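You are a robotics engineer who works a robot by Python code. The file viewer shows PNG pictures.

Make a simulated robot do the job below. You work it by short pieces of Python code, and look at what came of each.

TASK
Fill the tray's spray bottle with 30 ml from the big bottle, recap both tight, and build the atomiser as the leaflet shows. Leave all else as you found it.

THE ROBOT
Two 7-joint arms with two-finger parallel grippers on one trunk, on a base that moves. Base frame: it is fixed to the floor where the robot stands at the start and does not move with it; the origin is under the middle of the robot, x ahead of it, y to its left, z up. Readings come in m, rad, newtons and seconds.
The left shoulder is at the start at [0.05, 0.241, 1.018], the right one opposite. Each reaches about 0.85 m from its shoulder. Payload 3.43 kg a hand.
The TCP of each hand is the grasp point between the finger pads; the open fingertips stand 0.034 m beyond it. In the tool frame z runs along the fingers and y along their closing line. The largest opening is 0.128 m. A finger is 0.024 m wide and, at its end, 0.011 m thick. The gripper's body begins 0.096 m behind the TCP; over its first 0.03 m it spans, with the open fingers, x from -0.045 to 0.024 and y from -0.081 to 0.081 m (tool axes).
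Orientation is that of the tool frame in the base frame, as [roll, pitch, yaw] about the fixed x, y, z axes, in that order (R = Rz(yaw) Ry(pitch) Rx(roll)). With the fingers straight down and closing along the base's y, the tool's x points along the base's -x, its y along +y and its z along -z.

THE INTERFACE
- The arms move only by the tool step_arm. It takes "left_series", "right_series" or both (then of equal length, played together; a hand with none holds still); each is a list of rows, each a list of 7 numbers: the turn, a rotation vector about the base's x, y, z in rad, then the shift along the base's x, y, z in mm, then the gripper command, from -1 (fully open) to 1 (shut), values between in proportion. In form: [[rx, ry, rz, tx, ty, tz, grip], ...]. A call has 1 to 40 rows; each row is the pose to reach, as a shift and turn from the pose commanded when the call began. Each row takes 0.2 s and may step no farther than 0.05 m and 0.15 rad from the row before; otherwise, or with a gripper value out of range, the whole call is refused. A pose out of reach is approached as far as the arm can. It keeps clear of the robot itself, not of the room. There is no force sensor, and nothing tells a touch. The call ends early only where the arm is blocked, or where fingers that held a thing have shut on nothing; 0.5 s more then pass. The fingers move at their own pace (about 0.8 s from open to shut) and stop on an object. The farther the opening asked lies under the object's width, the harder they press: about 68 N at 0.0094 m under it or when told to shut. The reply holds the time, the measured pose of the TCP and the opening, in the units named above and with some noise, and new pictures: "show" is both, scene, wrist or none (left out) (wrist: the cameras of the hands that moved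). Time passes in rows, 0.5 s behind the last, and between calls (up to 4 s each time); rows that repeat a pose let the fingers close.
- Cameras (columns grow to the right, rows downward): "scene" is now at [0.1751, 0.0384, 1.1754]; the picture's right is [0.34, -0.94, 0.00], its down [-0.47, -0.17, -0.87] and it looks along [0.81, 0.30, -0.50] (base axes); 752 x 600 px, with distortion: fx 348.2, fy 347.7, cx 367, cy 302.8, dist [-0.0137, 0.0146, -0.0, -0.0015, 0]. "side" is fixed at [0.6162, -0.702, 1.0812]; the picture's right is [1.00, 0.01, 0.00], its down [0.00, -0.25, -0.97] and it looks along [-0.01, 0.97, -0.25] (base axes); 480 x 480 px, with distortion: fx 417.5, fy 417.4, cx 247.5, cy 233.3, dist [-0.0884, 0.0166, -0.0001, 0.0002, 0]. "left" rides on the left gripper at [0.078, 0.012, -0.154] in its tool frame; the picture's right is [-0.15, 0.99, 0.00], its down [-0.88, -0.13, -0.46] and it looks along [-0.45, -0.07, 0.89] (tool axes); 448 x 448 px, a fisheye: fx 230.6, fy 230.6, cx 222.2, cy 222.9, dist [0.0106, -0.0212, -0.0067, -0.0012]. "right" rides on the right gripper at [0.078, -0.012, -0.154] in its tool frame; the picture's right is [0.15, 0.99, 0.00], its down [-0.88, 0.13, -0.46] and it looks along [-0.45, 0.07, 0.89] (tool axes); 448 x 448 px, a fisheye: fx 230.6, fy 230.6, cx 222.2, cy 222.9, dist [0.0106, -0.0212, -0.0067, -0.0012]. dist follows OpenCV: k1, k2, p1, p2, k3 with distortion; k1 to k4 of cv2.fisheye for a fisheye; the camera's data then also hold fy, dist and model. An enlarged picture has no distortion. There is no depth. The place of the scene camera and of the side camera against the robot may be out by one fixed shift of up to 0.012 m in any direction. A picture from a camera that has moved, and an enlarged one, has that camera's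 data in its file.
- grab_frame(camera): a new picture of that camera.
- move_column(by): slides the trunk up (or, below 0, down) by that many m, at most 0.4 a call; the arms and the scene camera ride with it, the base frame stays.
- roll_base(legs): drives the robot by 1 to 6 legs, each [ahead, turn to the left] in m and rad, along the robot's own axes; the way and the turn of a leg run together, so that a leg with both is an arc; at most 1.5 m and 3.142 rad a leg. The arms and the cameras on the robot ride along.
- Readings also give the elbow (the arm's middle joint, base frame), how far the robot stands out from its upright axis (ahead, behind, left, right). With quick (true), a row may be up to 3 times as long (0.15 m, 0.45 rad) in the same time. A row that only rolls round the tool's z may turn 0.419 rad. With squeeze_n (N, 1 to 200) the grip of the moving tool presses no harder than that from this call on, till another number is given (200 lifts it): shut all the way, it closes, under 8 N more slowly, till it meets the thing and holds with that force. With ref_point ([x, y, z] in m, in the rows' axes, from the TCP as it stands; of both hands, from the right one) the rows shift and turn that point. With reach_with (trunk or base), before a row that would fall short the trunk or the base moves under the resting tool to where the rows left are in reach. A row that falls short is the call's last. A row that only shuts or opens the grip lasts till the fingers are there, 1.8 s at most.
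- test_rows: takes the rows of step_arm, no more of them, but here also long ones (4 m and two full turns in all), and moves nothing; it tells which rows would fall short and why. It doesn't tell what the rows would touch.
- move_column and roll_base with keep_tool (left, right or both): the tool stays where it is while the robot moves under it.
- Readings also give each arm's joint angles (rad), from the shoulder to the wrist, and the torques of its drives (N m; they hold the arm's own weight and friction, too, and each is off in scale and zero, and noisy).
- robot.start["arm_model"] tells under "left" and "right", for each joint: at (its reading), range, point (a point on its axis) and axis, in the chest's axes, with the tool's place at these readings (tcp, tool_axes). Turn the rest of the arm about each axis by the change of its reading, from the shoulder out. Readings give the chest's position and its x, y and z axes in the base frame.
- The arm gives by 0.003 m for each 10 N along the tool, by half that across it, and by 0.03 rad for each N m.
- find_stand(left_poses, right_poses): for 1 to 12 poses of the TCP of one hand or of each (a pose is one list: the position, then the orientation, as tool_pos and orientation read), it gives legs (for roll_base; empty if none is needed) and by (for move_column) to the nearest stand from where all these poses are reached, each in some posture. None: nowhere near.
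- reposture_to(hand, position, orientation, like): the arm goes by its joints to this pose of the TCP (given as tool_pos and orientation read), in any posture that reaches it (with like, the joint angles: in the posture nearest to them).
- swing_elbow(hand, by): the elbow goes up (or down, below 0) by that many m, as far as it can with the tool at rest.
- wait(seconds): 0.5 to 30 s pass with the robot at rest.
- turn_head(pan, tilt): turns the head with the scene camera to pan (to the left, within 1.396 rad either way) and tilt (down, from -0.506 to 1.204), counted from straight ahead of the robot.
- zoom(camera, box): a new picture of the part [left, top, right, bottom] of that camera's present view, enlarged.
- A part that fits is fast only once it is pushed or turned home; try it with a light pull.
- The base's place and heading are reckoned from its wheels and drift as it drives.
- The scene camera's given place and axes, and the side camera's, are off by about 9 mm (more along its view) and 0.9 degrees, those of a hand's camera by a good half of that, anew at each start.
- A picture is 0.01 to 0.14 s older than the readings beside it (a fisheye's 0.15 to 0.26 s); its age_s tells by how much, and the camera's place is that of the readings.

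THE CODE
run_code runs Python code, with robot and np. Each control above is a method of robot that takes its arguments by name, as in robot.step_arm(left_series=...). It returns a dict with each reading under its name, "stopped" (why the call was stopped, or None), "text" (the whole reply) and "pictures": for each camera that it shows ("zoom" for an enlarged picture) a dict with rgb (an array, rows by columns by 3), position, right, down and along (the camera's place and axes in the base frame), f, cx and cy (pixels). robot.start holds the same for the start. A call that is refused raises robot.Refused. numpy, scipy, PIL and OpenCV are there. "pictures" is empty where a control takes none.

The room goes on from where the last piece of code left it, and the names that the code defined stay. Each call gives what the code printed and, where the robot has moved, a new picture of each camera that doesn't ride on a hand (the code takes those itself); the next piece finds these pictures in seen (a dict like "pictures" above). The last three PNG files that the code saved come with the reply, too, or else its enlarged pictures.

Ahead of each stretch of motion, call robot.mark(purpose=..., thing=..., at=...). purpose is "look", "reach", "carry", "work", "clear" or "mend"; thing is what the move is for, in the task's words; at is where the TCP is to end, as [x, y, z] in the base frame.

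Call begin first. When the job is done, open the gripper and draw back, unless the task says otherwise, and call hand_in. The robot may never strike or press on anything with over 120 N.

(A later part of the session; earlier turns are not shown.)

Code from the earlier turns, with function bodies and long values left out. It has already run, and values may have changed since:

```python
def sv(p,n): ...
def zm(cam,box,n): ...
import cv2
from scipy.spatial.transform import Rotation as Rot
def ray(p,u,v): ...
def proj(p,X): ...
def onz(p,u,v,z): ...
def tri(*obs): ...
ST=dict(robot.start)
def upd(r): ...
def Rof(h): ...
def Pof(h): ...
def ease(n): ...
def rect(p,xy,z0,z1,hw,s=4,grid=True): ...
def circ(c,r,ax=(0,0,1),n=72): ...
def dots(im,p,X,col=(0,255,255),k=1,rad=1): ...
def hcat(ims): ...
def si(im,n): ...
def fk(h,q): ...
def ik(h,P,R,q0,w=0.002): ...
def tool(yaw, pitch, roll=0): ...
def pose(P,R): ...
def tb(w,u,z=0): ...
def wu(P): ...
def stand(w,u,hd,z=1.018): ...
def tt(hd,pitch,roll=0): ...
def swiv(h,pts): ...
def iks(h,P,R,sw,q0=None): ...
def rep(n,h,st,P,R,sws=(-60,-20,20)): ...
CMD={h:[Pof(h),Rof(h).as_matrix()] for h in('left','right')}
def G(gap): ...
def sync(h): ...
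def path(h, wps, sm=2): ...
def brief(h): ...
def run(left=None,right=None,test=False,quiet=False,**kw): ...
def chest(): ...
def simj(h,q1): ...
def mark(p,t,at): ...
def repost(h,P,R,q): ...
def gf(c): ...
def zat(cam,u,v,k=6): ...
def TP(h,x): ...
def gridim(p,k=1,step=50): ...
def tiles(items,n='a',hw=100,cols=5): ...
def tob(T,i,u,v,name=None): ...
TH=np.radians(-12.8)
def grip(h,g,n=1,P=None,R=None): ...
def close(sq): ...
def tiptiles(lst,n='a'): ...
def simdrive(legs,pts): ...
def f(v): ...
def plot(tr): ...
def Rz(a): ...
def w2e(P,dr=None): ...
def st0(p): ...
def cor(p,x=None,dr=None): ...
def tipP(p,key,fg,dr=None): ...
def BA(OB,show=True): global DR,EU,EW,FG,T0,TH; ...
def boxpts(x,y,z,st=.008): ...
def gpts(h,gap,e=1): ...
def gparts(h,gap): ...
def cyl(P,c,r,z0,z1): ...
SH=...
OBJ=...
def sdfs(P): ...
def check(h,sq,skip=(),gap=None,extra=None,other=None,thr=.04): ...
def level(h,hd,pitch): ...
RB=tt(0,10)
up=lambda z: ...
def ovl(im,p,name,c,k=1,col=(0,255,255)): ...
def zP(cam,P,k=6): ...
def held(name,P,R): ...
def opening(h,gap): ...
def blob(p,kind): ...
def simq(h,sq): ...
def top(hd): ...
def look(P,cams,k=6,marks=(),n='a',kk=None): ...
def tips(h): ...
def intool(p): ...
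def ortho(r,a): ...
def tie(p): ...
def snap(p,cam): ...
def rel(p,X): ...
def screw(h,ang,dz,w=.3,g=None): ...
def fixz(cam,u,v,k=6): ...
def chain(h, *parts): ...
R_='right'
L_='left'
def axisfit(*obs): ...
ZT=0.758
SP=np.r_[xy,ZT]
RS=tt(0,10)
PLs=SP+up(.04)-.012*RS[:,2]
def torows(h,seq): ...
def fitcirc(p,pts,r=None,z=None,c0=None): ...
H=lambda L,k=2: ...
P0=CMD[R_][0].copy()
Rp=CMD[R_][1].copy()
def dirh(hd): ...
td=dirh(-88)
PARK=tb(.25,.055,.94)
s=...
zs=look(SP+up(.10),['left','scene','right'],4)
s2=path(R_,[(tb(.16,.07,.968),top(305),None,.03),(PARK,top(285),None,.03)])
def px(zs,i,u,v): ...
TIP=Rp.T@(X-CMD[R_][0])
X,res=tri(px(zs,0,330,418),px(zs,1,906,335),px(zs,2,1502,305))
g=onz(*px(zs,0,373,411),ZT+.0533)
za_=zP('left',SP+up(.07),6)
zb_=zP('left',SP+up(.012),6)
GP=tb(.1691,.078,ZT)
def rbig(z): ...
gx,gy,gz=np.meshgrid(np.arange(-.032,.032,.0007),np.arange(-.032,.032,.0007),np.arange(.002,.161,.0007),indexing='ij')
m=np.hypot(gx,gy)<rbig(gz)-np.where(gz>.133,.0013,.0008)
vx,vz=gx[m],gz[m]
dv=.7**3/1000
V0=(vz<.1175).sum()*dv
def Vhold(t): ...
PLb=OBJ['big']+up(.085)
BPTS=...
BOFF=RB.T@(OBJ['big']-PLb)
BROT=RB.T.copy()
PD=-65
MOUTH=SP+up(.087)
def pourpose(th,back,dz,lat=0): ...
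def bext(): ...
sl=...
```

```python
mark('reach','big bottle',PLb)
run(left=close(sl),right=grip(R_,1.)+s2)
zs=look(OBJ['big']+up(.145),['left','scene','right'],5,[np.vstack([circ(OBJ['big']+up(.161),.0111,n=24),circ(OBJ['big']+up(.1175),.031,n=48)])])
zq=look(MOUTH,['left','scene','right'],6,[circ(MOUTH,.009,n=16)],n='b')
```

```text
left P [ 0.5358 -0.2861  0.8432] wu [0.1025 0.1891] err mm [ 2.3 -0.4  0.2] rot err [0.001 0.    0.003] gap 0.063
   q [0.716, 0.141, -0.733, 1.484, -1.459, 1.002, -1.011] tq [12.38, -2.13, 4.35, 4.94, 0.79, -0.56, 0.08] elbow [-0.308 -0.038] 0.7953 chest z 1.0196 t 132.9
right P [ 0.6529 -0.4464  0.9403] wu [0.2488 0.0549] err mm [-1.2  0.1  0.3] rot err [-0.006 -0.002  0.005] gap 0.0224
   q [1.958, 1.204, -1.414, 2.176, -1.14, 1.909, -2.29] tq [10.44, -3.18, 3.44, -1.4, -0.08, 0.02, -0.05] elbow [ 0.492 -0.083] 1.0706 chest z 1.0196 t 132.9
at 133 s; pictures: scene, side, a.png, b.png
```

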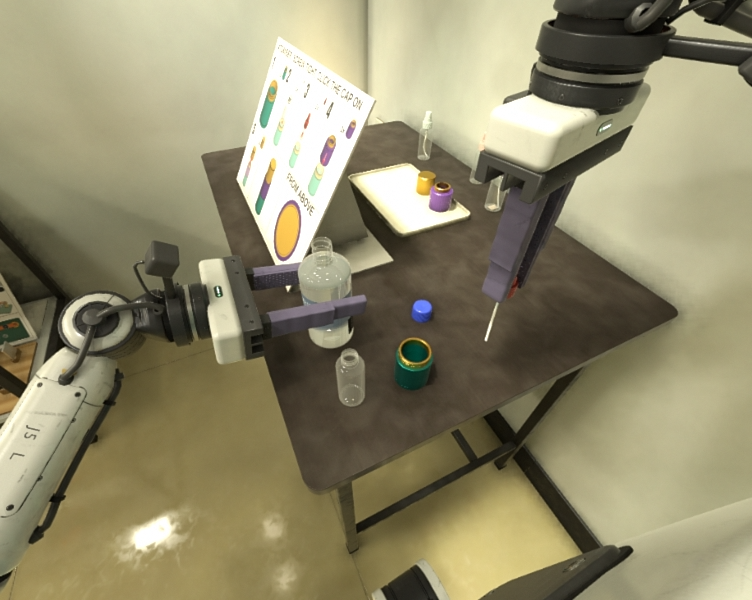

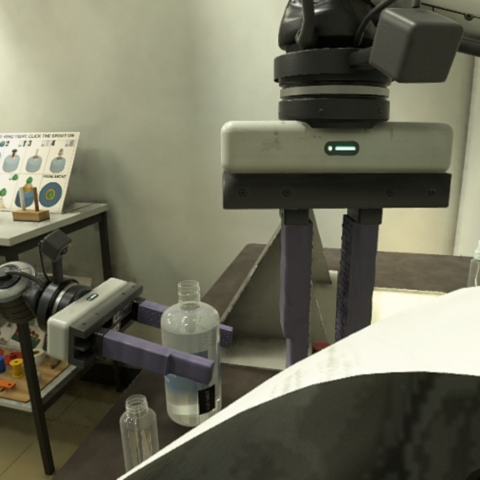

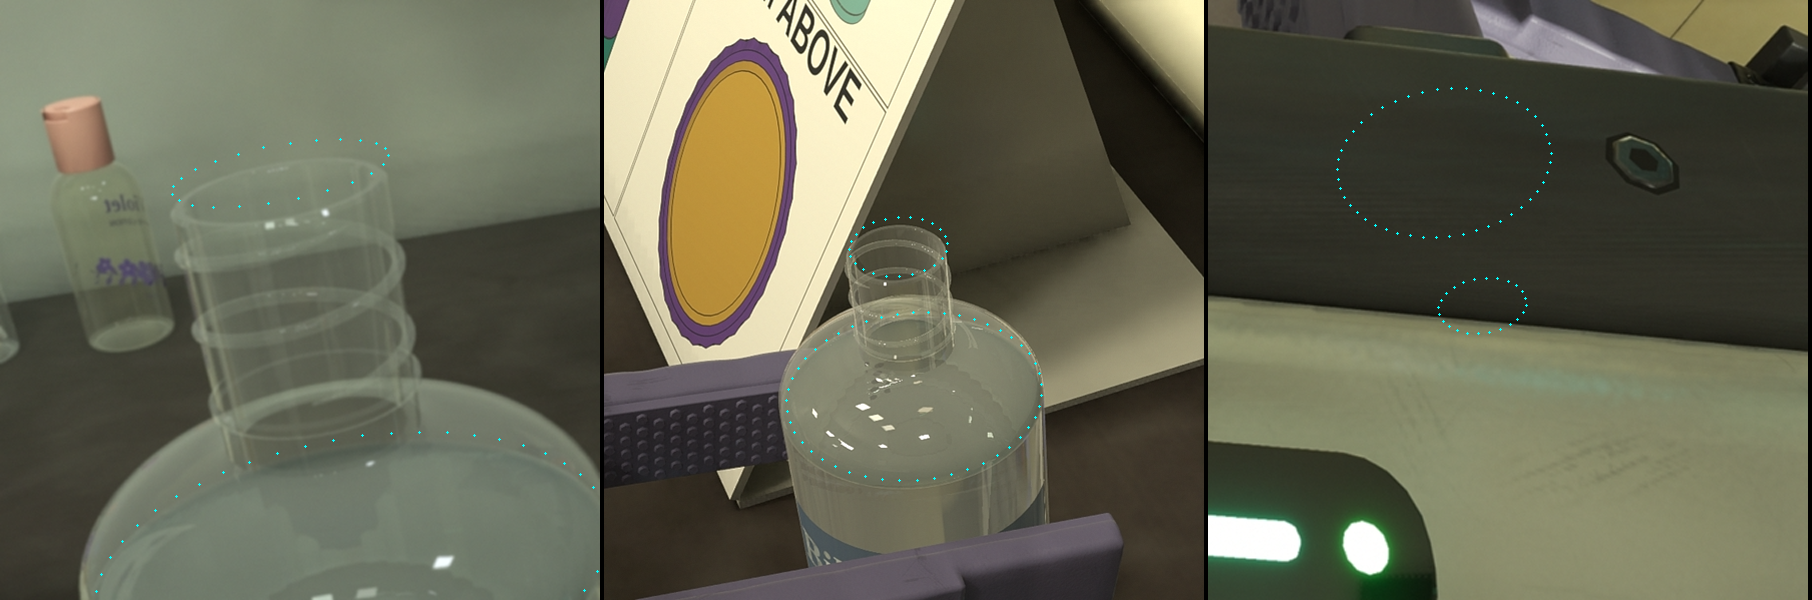

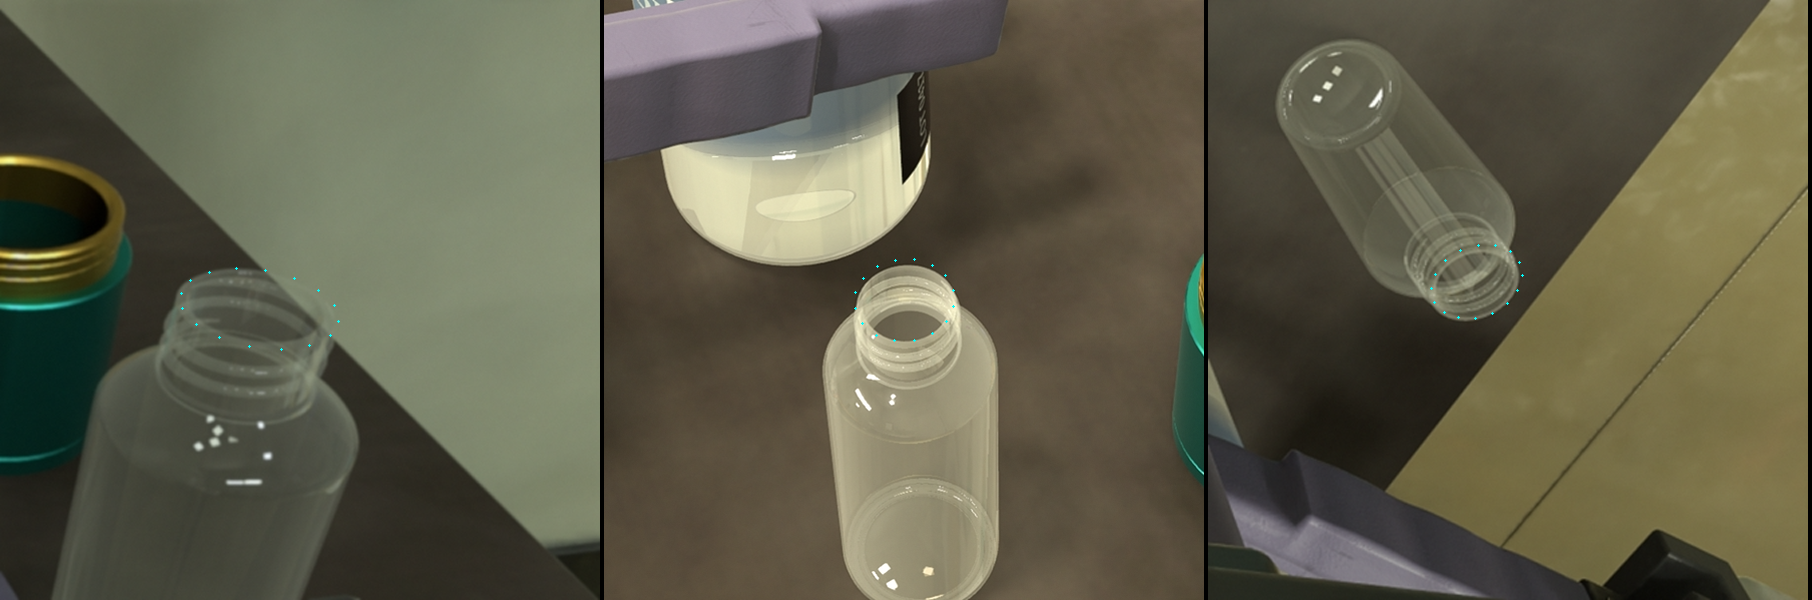

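```python
X,res=tri(px(zs,0,281,194),px(zs,1,897,254)); print('big mouth',X,wu(X),res,'in tool',rel(zs[0],X),'cmd',RB.T@(X-PLb))
BM=(rel(zs[0],X)+RB.T@(X-PLb))/2
zd=zP('side',MOUTH-up(.025),5); im=gridim(zd,2); dots(im,cor(zd),circ(MOUTH,.009,n=16),k=2); dots(im,cor(zd),circ(SP+up(.042),.0155,n=24),k=2); si(im,'a')
X2,res=tri(px(zq,0,256,309),px(zq,1,907,307),px(zq,2,1472,283)); print('small mouth',X2,wu(X2),res)
```

```text
big mouth [ 0.5331 -0.2854  0.9168] [0.0997 0.1892] [7.345030737567398e-05, 7.345030737556112e-05] in tool [ 0.0718  0.     -0.0144] cmd [ 0.0726 -0.0002 -0.0132]
small mouth [ 0.5002 -0.3871  0.8442] [0.0874 0.0831] [0.00024969717250813577, 0.0009838354198304848, 0.000962336930958714]
at 133 s; pictures: a.png
```

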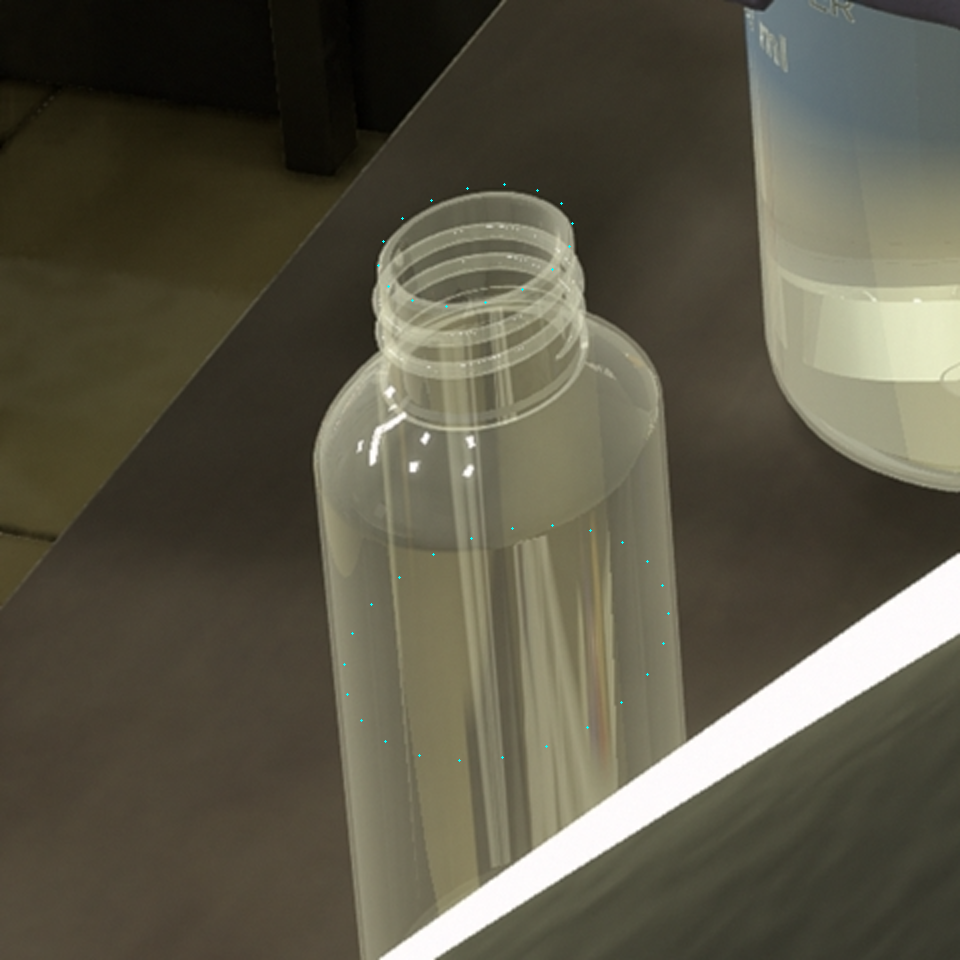

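```python
BOFF=BM-BROT@up(.161); MOUTH=np.array([.5002,-.3871,.8443])
wps=[(PLb+up(.02),None,None,.012),(*pourpose(18,.07,.093),None,.02,.08),(*pourpose(32,.048,.078),None,.02,.08),(*pourpose(45,.028,.056),None,.02,.07),(*pourpose(56,.009,.032),None,.015,.05),(*pourpose(61,.003,.019),None,.008,.025)]
s=path(L_,wps,sm=3); check(L_,s[2:],skip=['big'],gap=.0634,extra=bext())
mark('work','big bottle',s[-1][0])
run(left=s); upd(robot.wait(seconds=.5))
def bigmouth(): P,R=CMD[L_]; return circ(P+R@BM,.0111,ax=R@BROT@up(1),n=24)
zq=look(MOUTH+up(.01),['left','scene','right','side'],6,[circ(MOUTH,.009,n=16),bigmouth()])
```

```text
left 21 {'table': (0.0097, 20), 'spray': (0.0097, 20)}
left P [ 0.4845 -0.3179  0.837 ] wu [0.0584 0.1479] err mm [ 0.5 -1.4  0.1] rot err [-0.003 -0.001  0.006] gap 0.063
   q [0.742, 0.393, -0.925, 2.051, -2.192, 0.96, -1.1] tq [12.24, -2.13, 6.55, 4.81, -0.11, -1.64, 0.0] elbow [-0.379 -0.049] 0.8101 chest z 1.0192 t 137.8
at 138 s; pictures: scene, side, a.png
```

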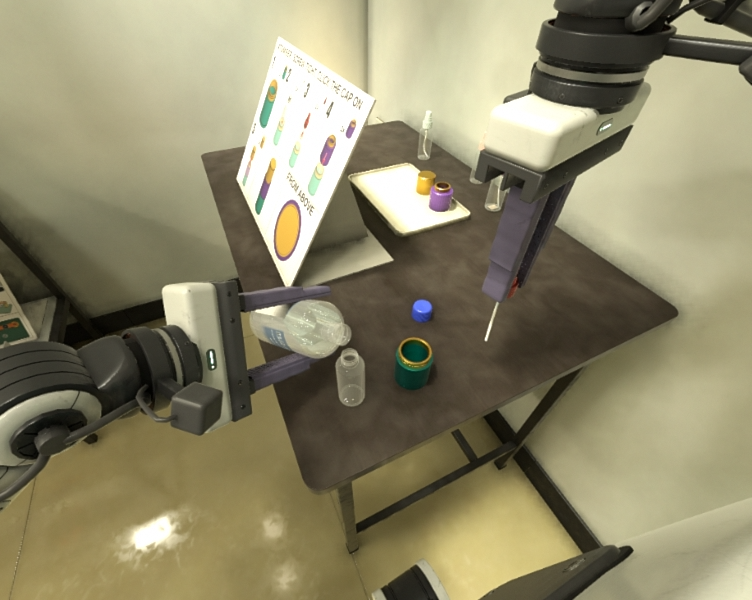

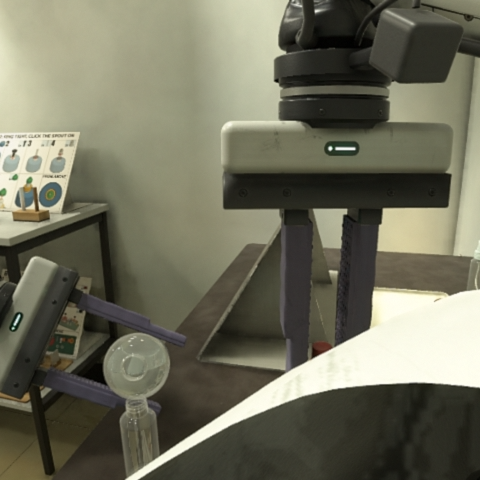

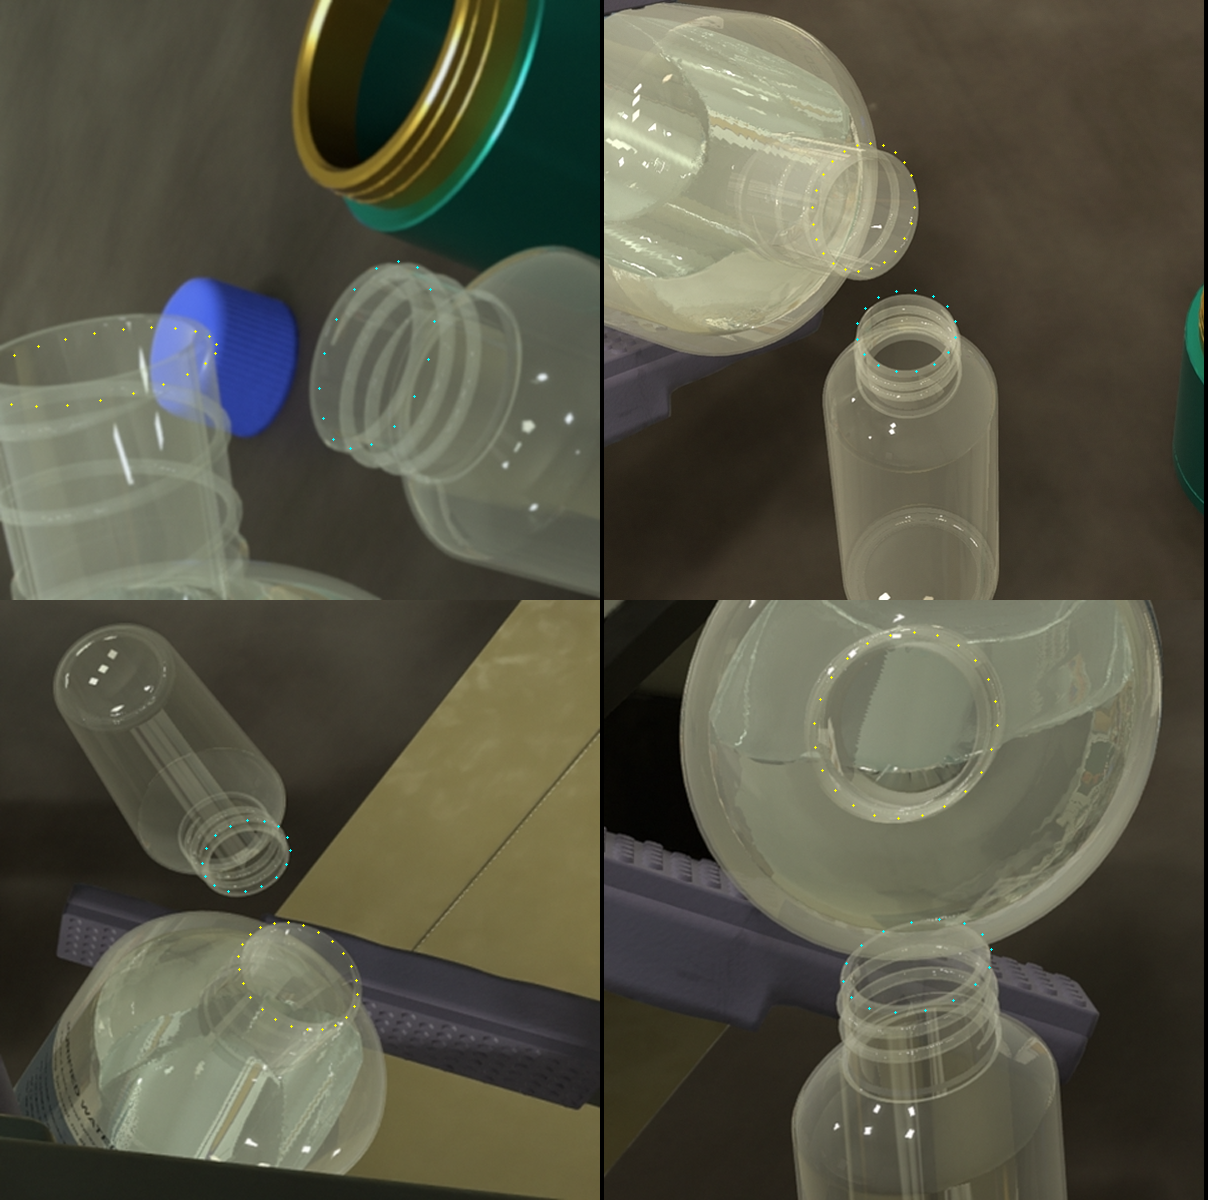

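```python
def tip_to(th,back,dz,w=.015,wait=0,lat=0,quiet=True):
    run(left=path(L_,[(*pourpose(th,back,dz,lat),None,.004,w)],sm=2),quiet=quiet)
    if wait: upd(robot.wait(seconds=wait))
    a=Rof(L_).as_matrix()@BROT@up(1); print('tilt',np.degrees(np.arccos(a[2])),'t',ST['time'])
def pv(k=4.2,lv=.042): 
    return look(MOUTH-up(.022),['left','scene','right','side'],k,[circ(SP+up(lv),.0155,n=20)])
tip_to(66,.0035,.0085,wait=.5)
zq=look(MOUTH+up(.005),['left','scene','right','side'],5.5,[circ(MOUTH,.009,n=16),bigmouth()])
```

```text
tilt 65.7321300536992 t 140.8
at 141 s; pictures: scene, side, a.png
```

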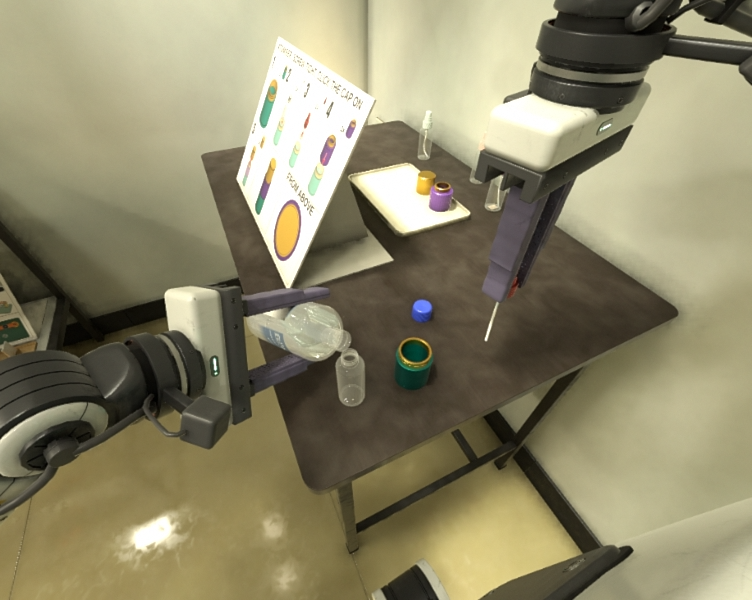

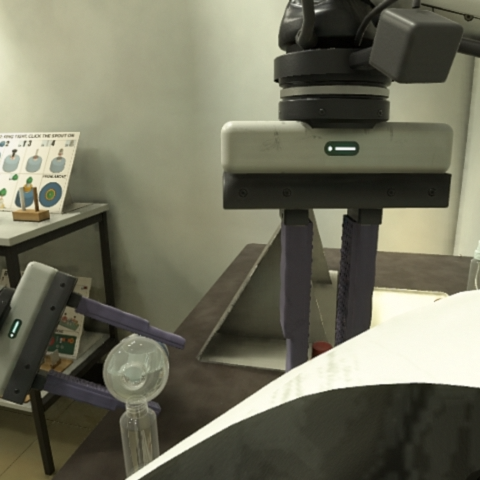

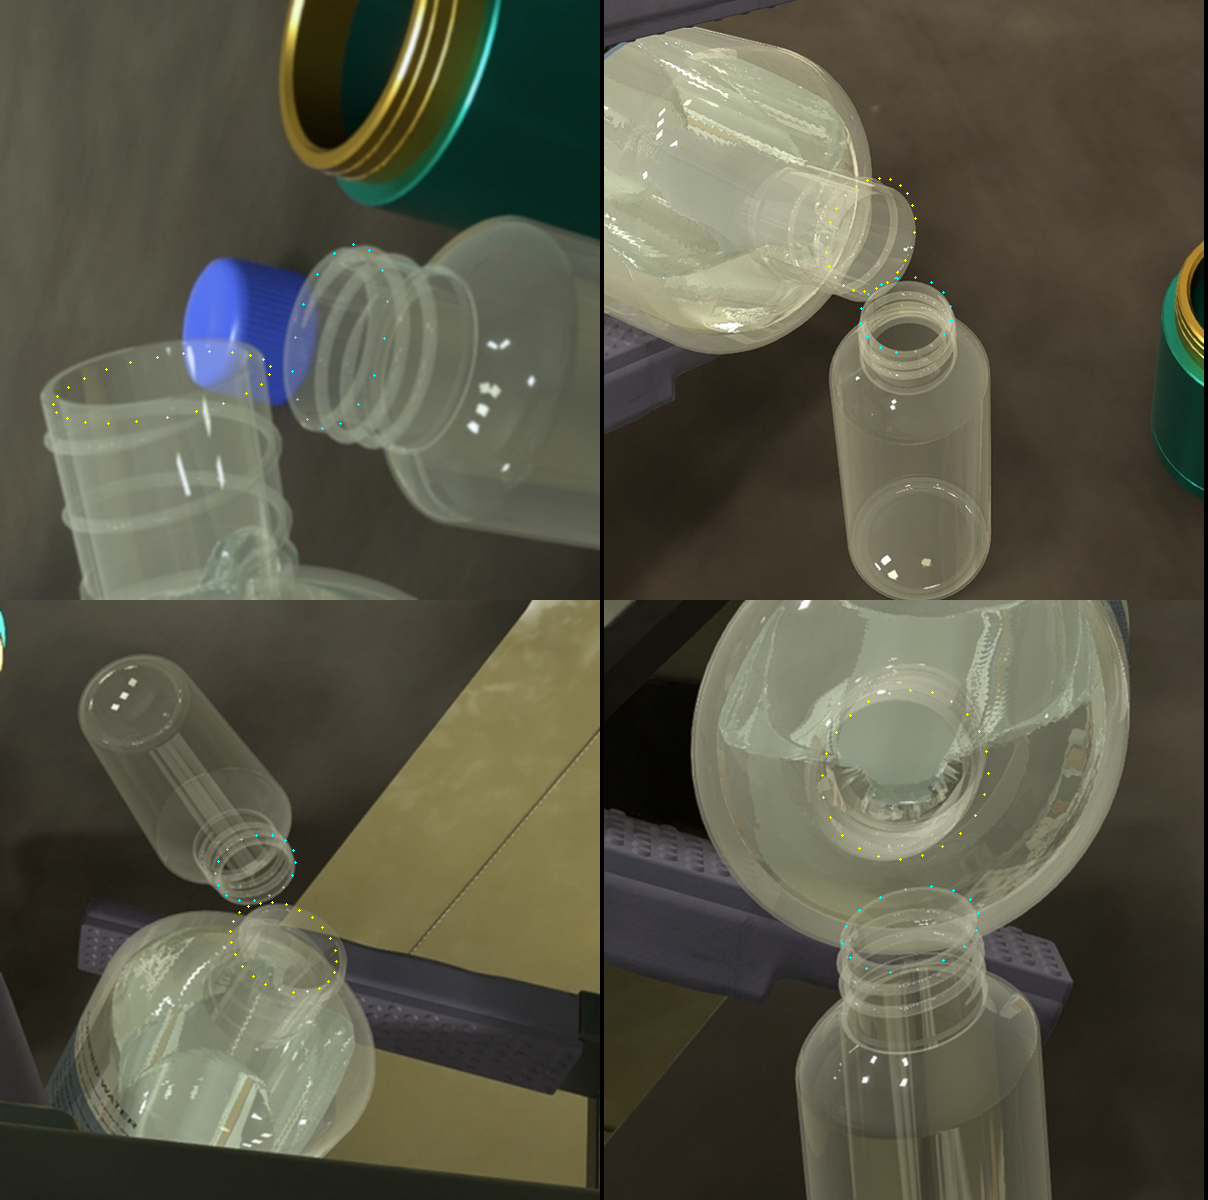

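```python
tip_to(69.5,.0035,.0062,wait=.5,lat=.001)
zq=look(MOUTH+up(.0),['left','scene','right','side'],5,[circ(MOUTH,.009,n=16),bigmouth()])
```

```text
tilt 69.40924841900905 t 143.0
at 143 s; pictures: scene, side, a.png
```

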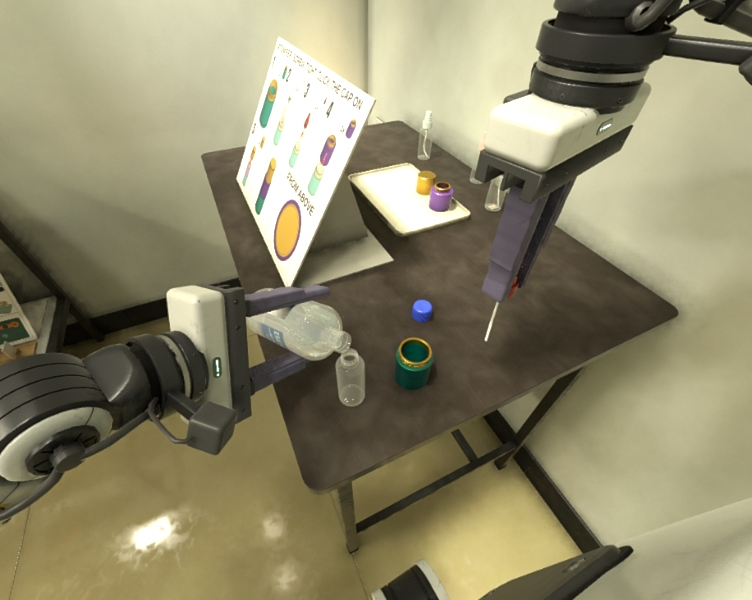

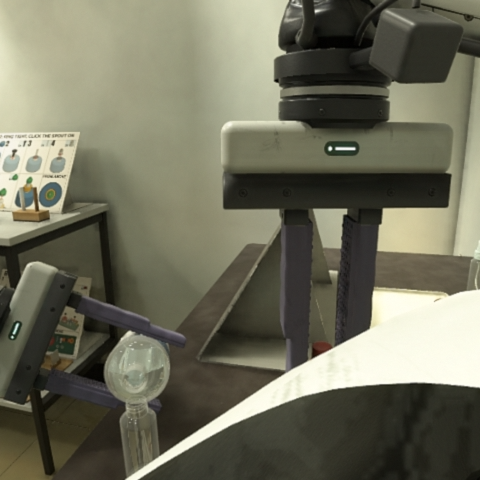

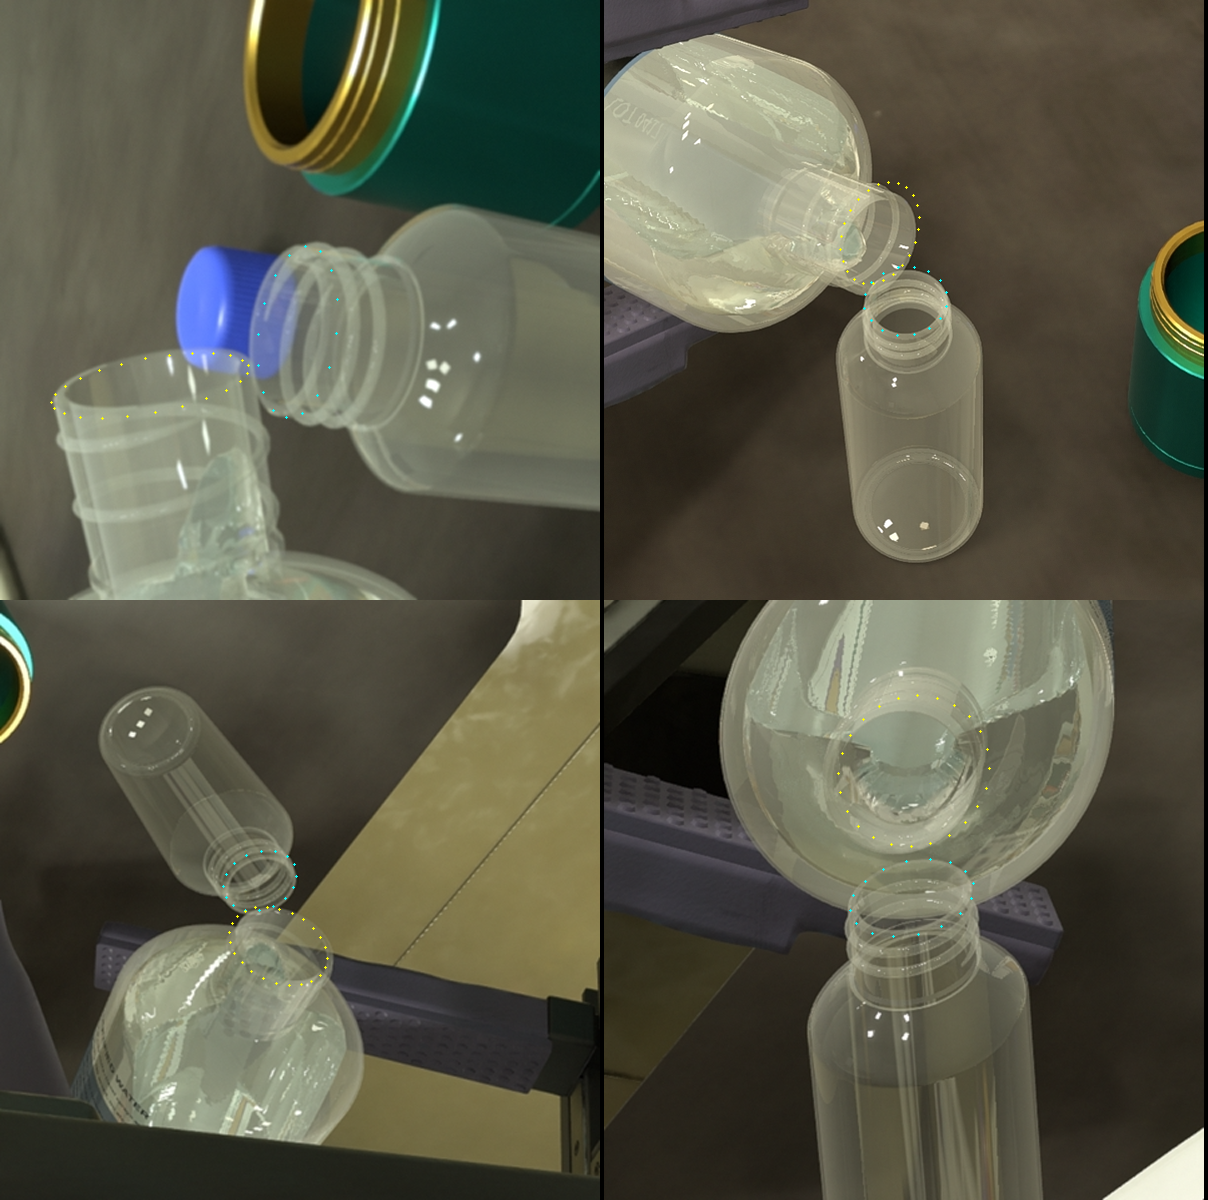

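```python
tip_to(73,.002,.0058,w=.012,wait=.5,lat=.001)
zq=look(MOUTH-up(.01),['left','scene','right','side'],4.5,[circ(MOUTH,.009,n=16)])
```

```text
tilt 73.0610760460135 t 145.1
at 146 s; pictures: scene, side, a.png
```

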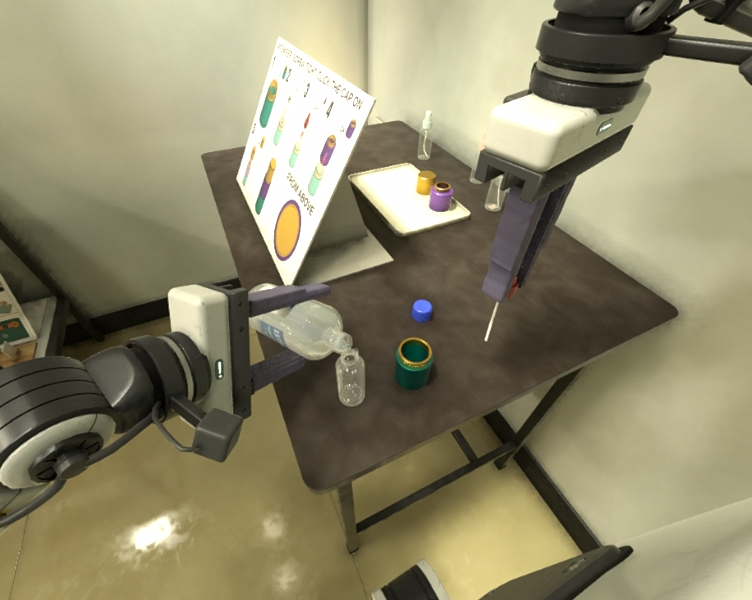

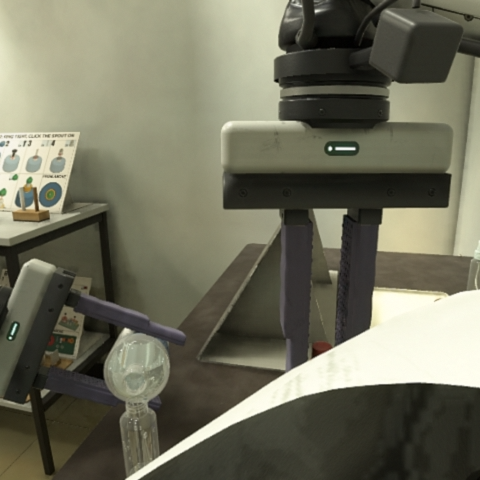

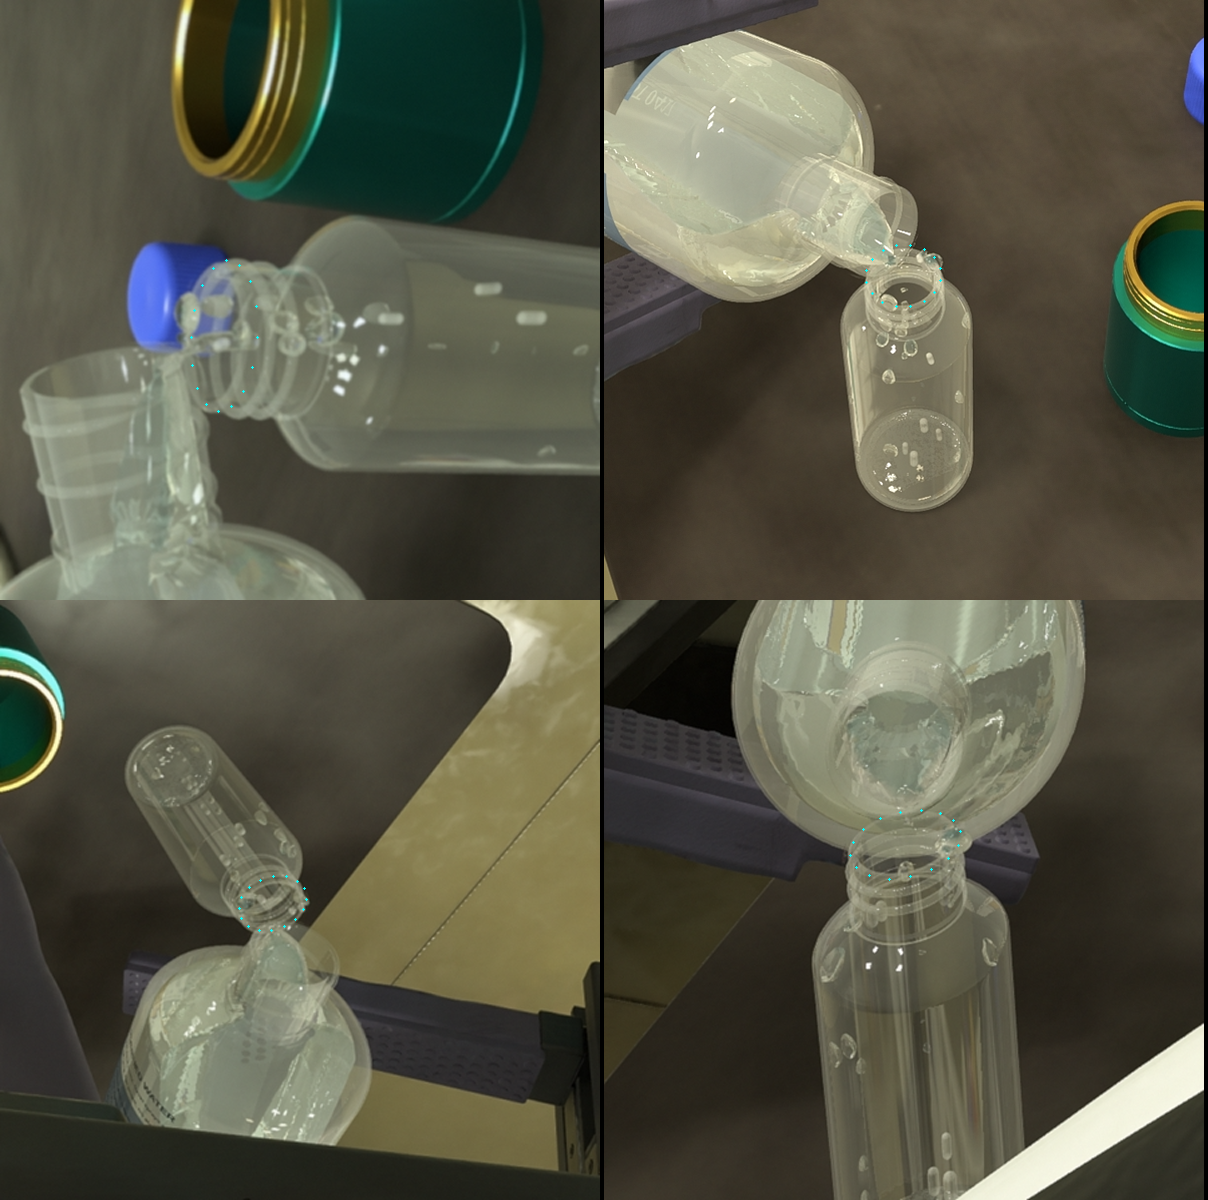

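```python
def lev(n='a',cams=('left','scene','side'),z0=-.025,z1=.1,s=6):
    zs=[zP(c,SP+up(.04),{'left':3.6,'scene':6,'side':4.3,'right':6}[c]) for c in cams]
    si(hcat([rect(cor(p),np.r_[MOUTH[:2],0],ZT+z0,ZT+z1,.03,s) for p in zs]),n); print('t',ST['time']); return zs
zs=lev()
```

```text
t 145.1
at 150 s; pictures: a.png
```

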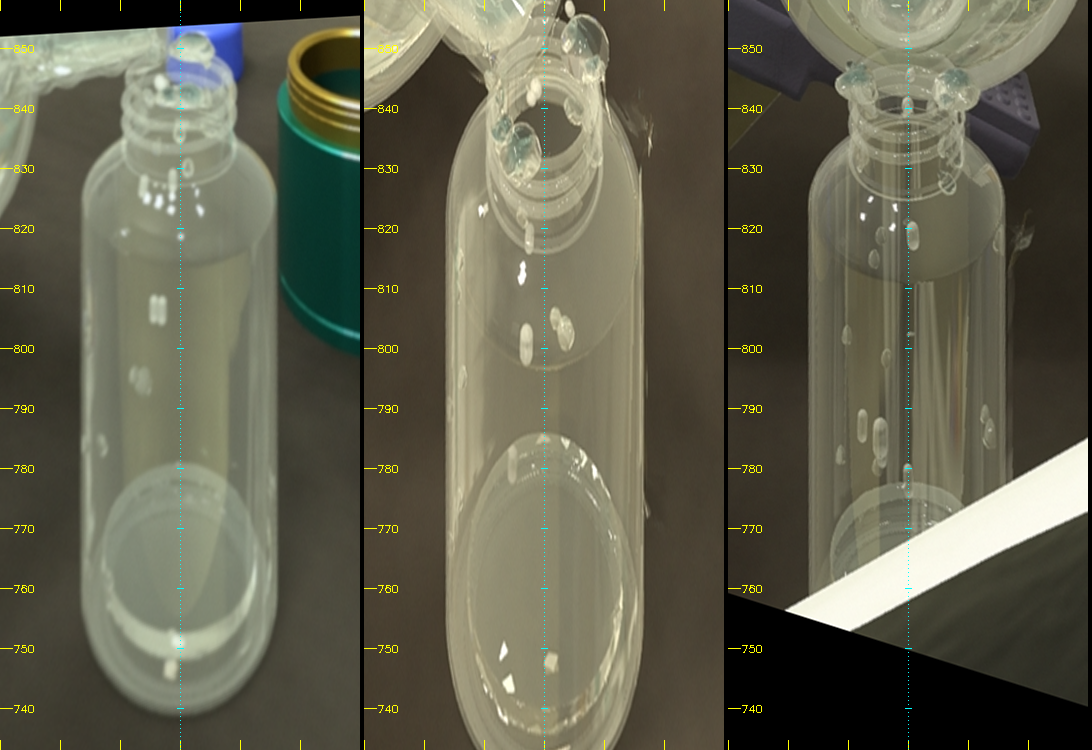

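```python
zq=look(MOUTH,['left','scene','right','side'],6)
def crop(p,P,hw,size=600):
    u,v=proj(cor(p),P)[0]; r=hw*p['f']/((P-cor(p)['position'])@p['along']); M=np.array([[size/2/r,0,size/2-u*size/2/r],[0,size/2/r,size/2-v*size/2/r]]); return cv2.warpAffine(p['rgb'],M,(size,size),flags=cv2.INTER_CUBIC)
def quad(zq,P,hw,n): c=[crop(p,P,hw) for p in zq]; si(np.vstack([hcat(c[:2]),hcat(c[2:])]),n)
quad(zq,MOUTH,.024,'a')
tip_to(71,.002,.0058,w=.02,wait=1.5,lat=.001)
zs=lev('b')
zt=look(SP+up(.02),['left','scene','right'],4,n='c')
```

```text
tilt 70.88793352538544 t 159.0
t 159.0
at 161 s; pictures: scene, side, a.png, b.png, c.png
```

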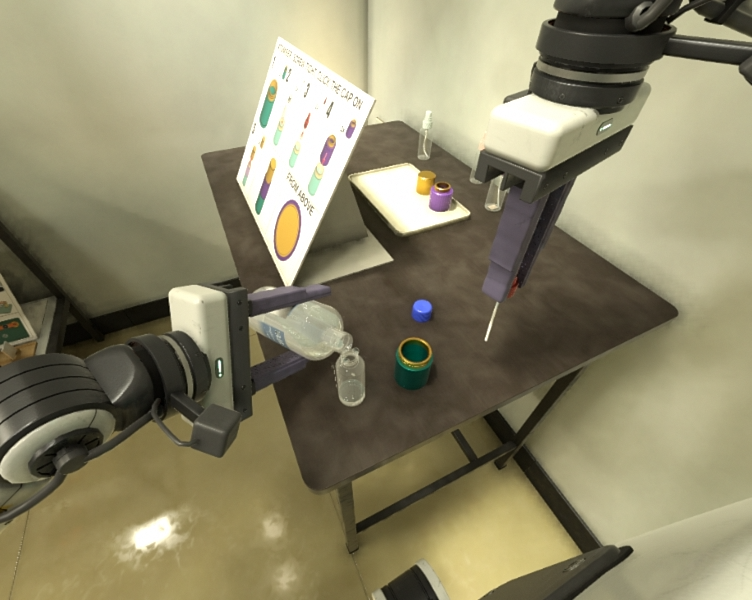

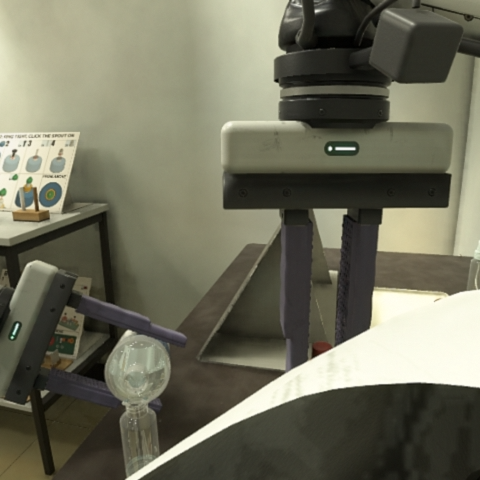

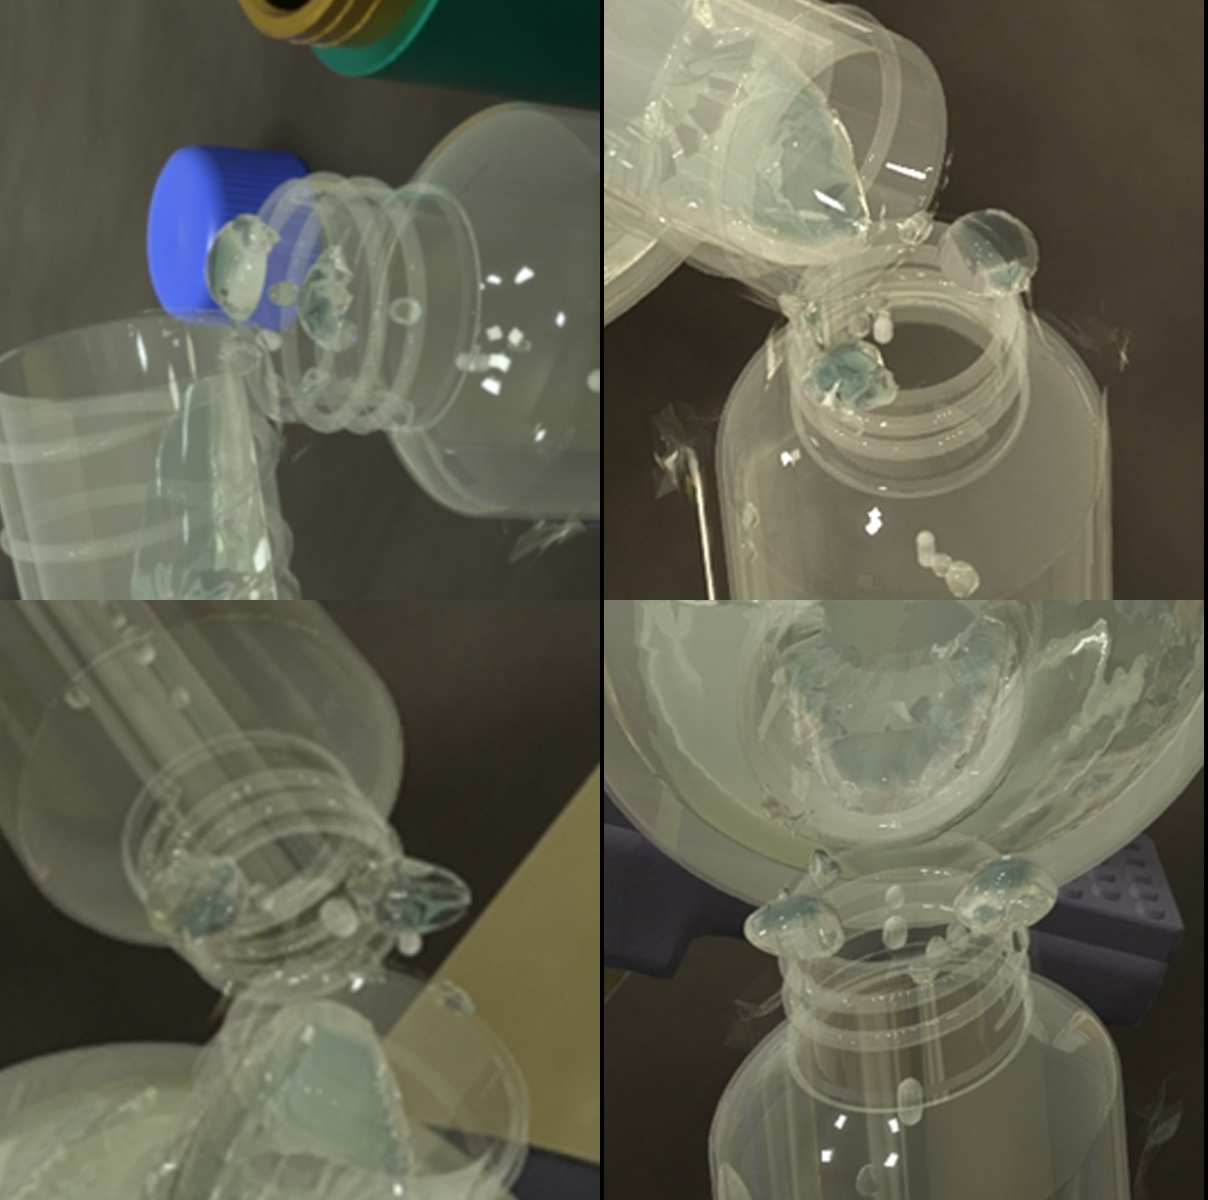

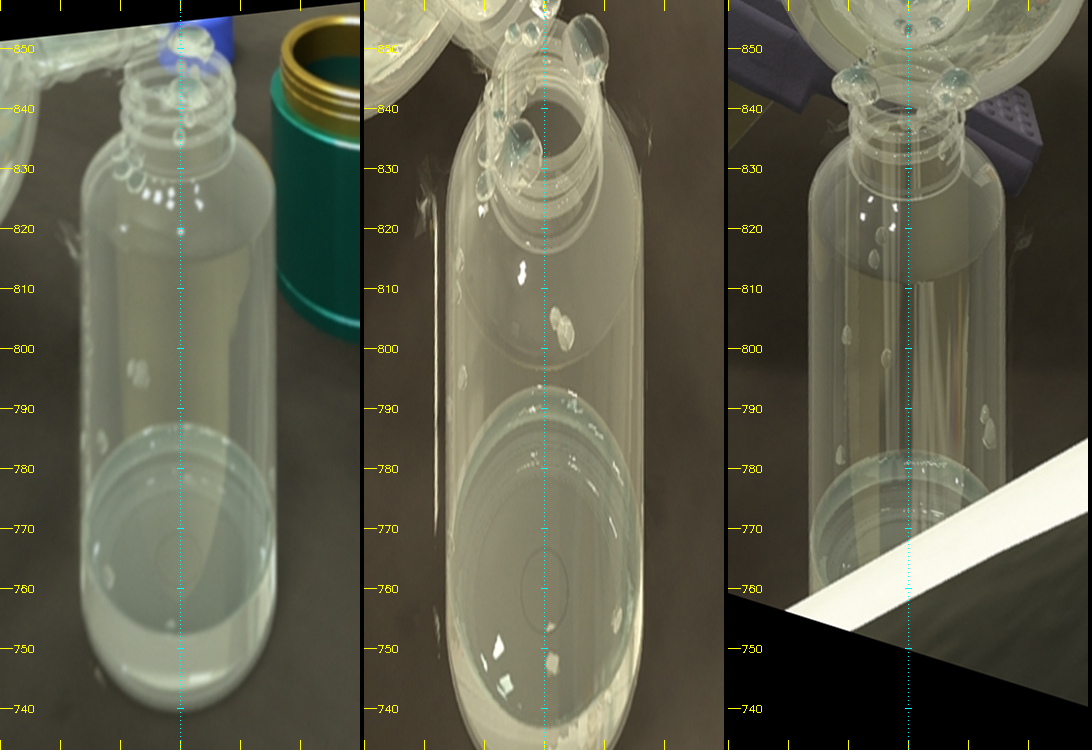

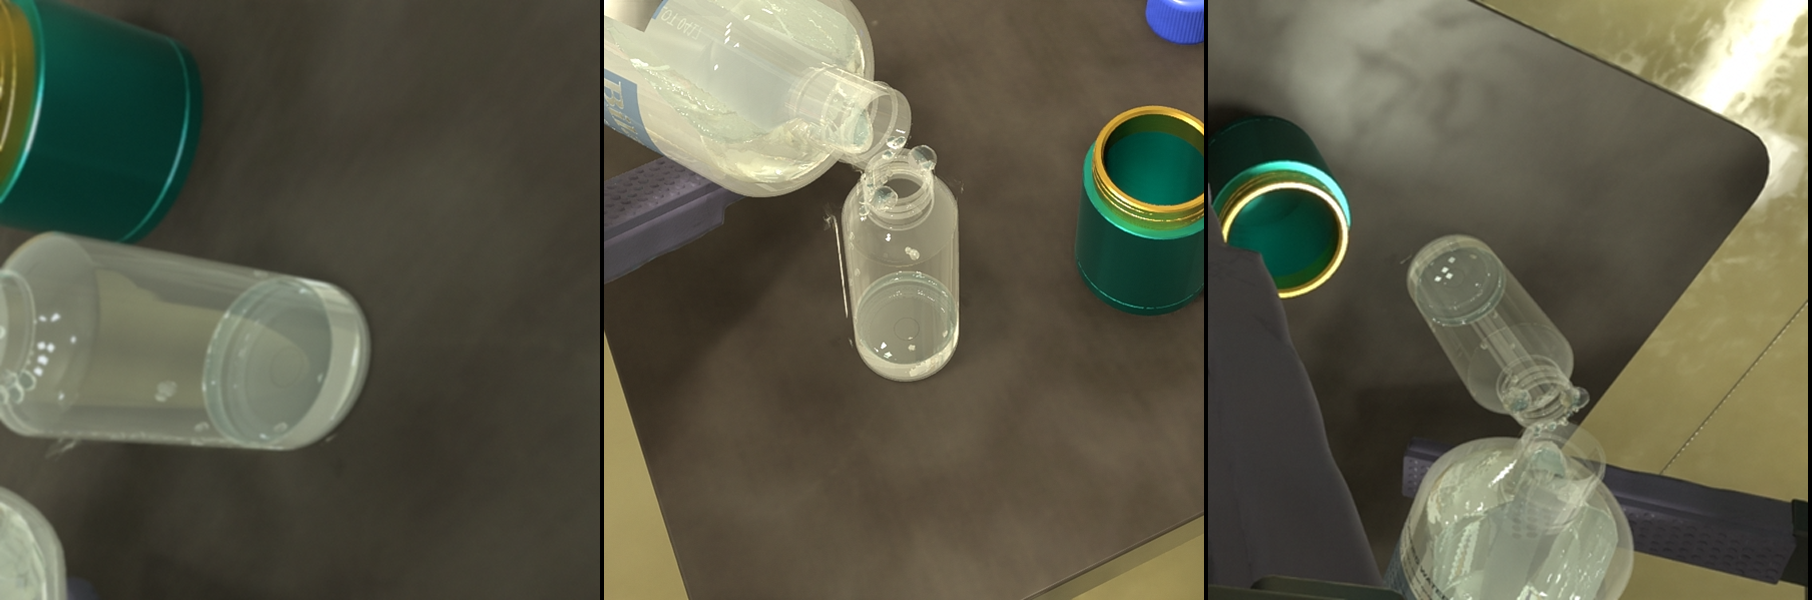

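```python
tip_to(74,.001,.0048,w=.012,wait=1.0,lat=.001)
zq=[zP(c,MOUTH,6) for c in['left','scene','right','side']]; quad(zq,MOUTH,.024,'a')
zs=lev('b')
```

```text
tilt 73.98388197323155 t 167.5
t 167.5
at 170 s; pictures: scene, side, a.png, b.png
```

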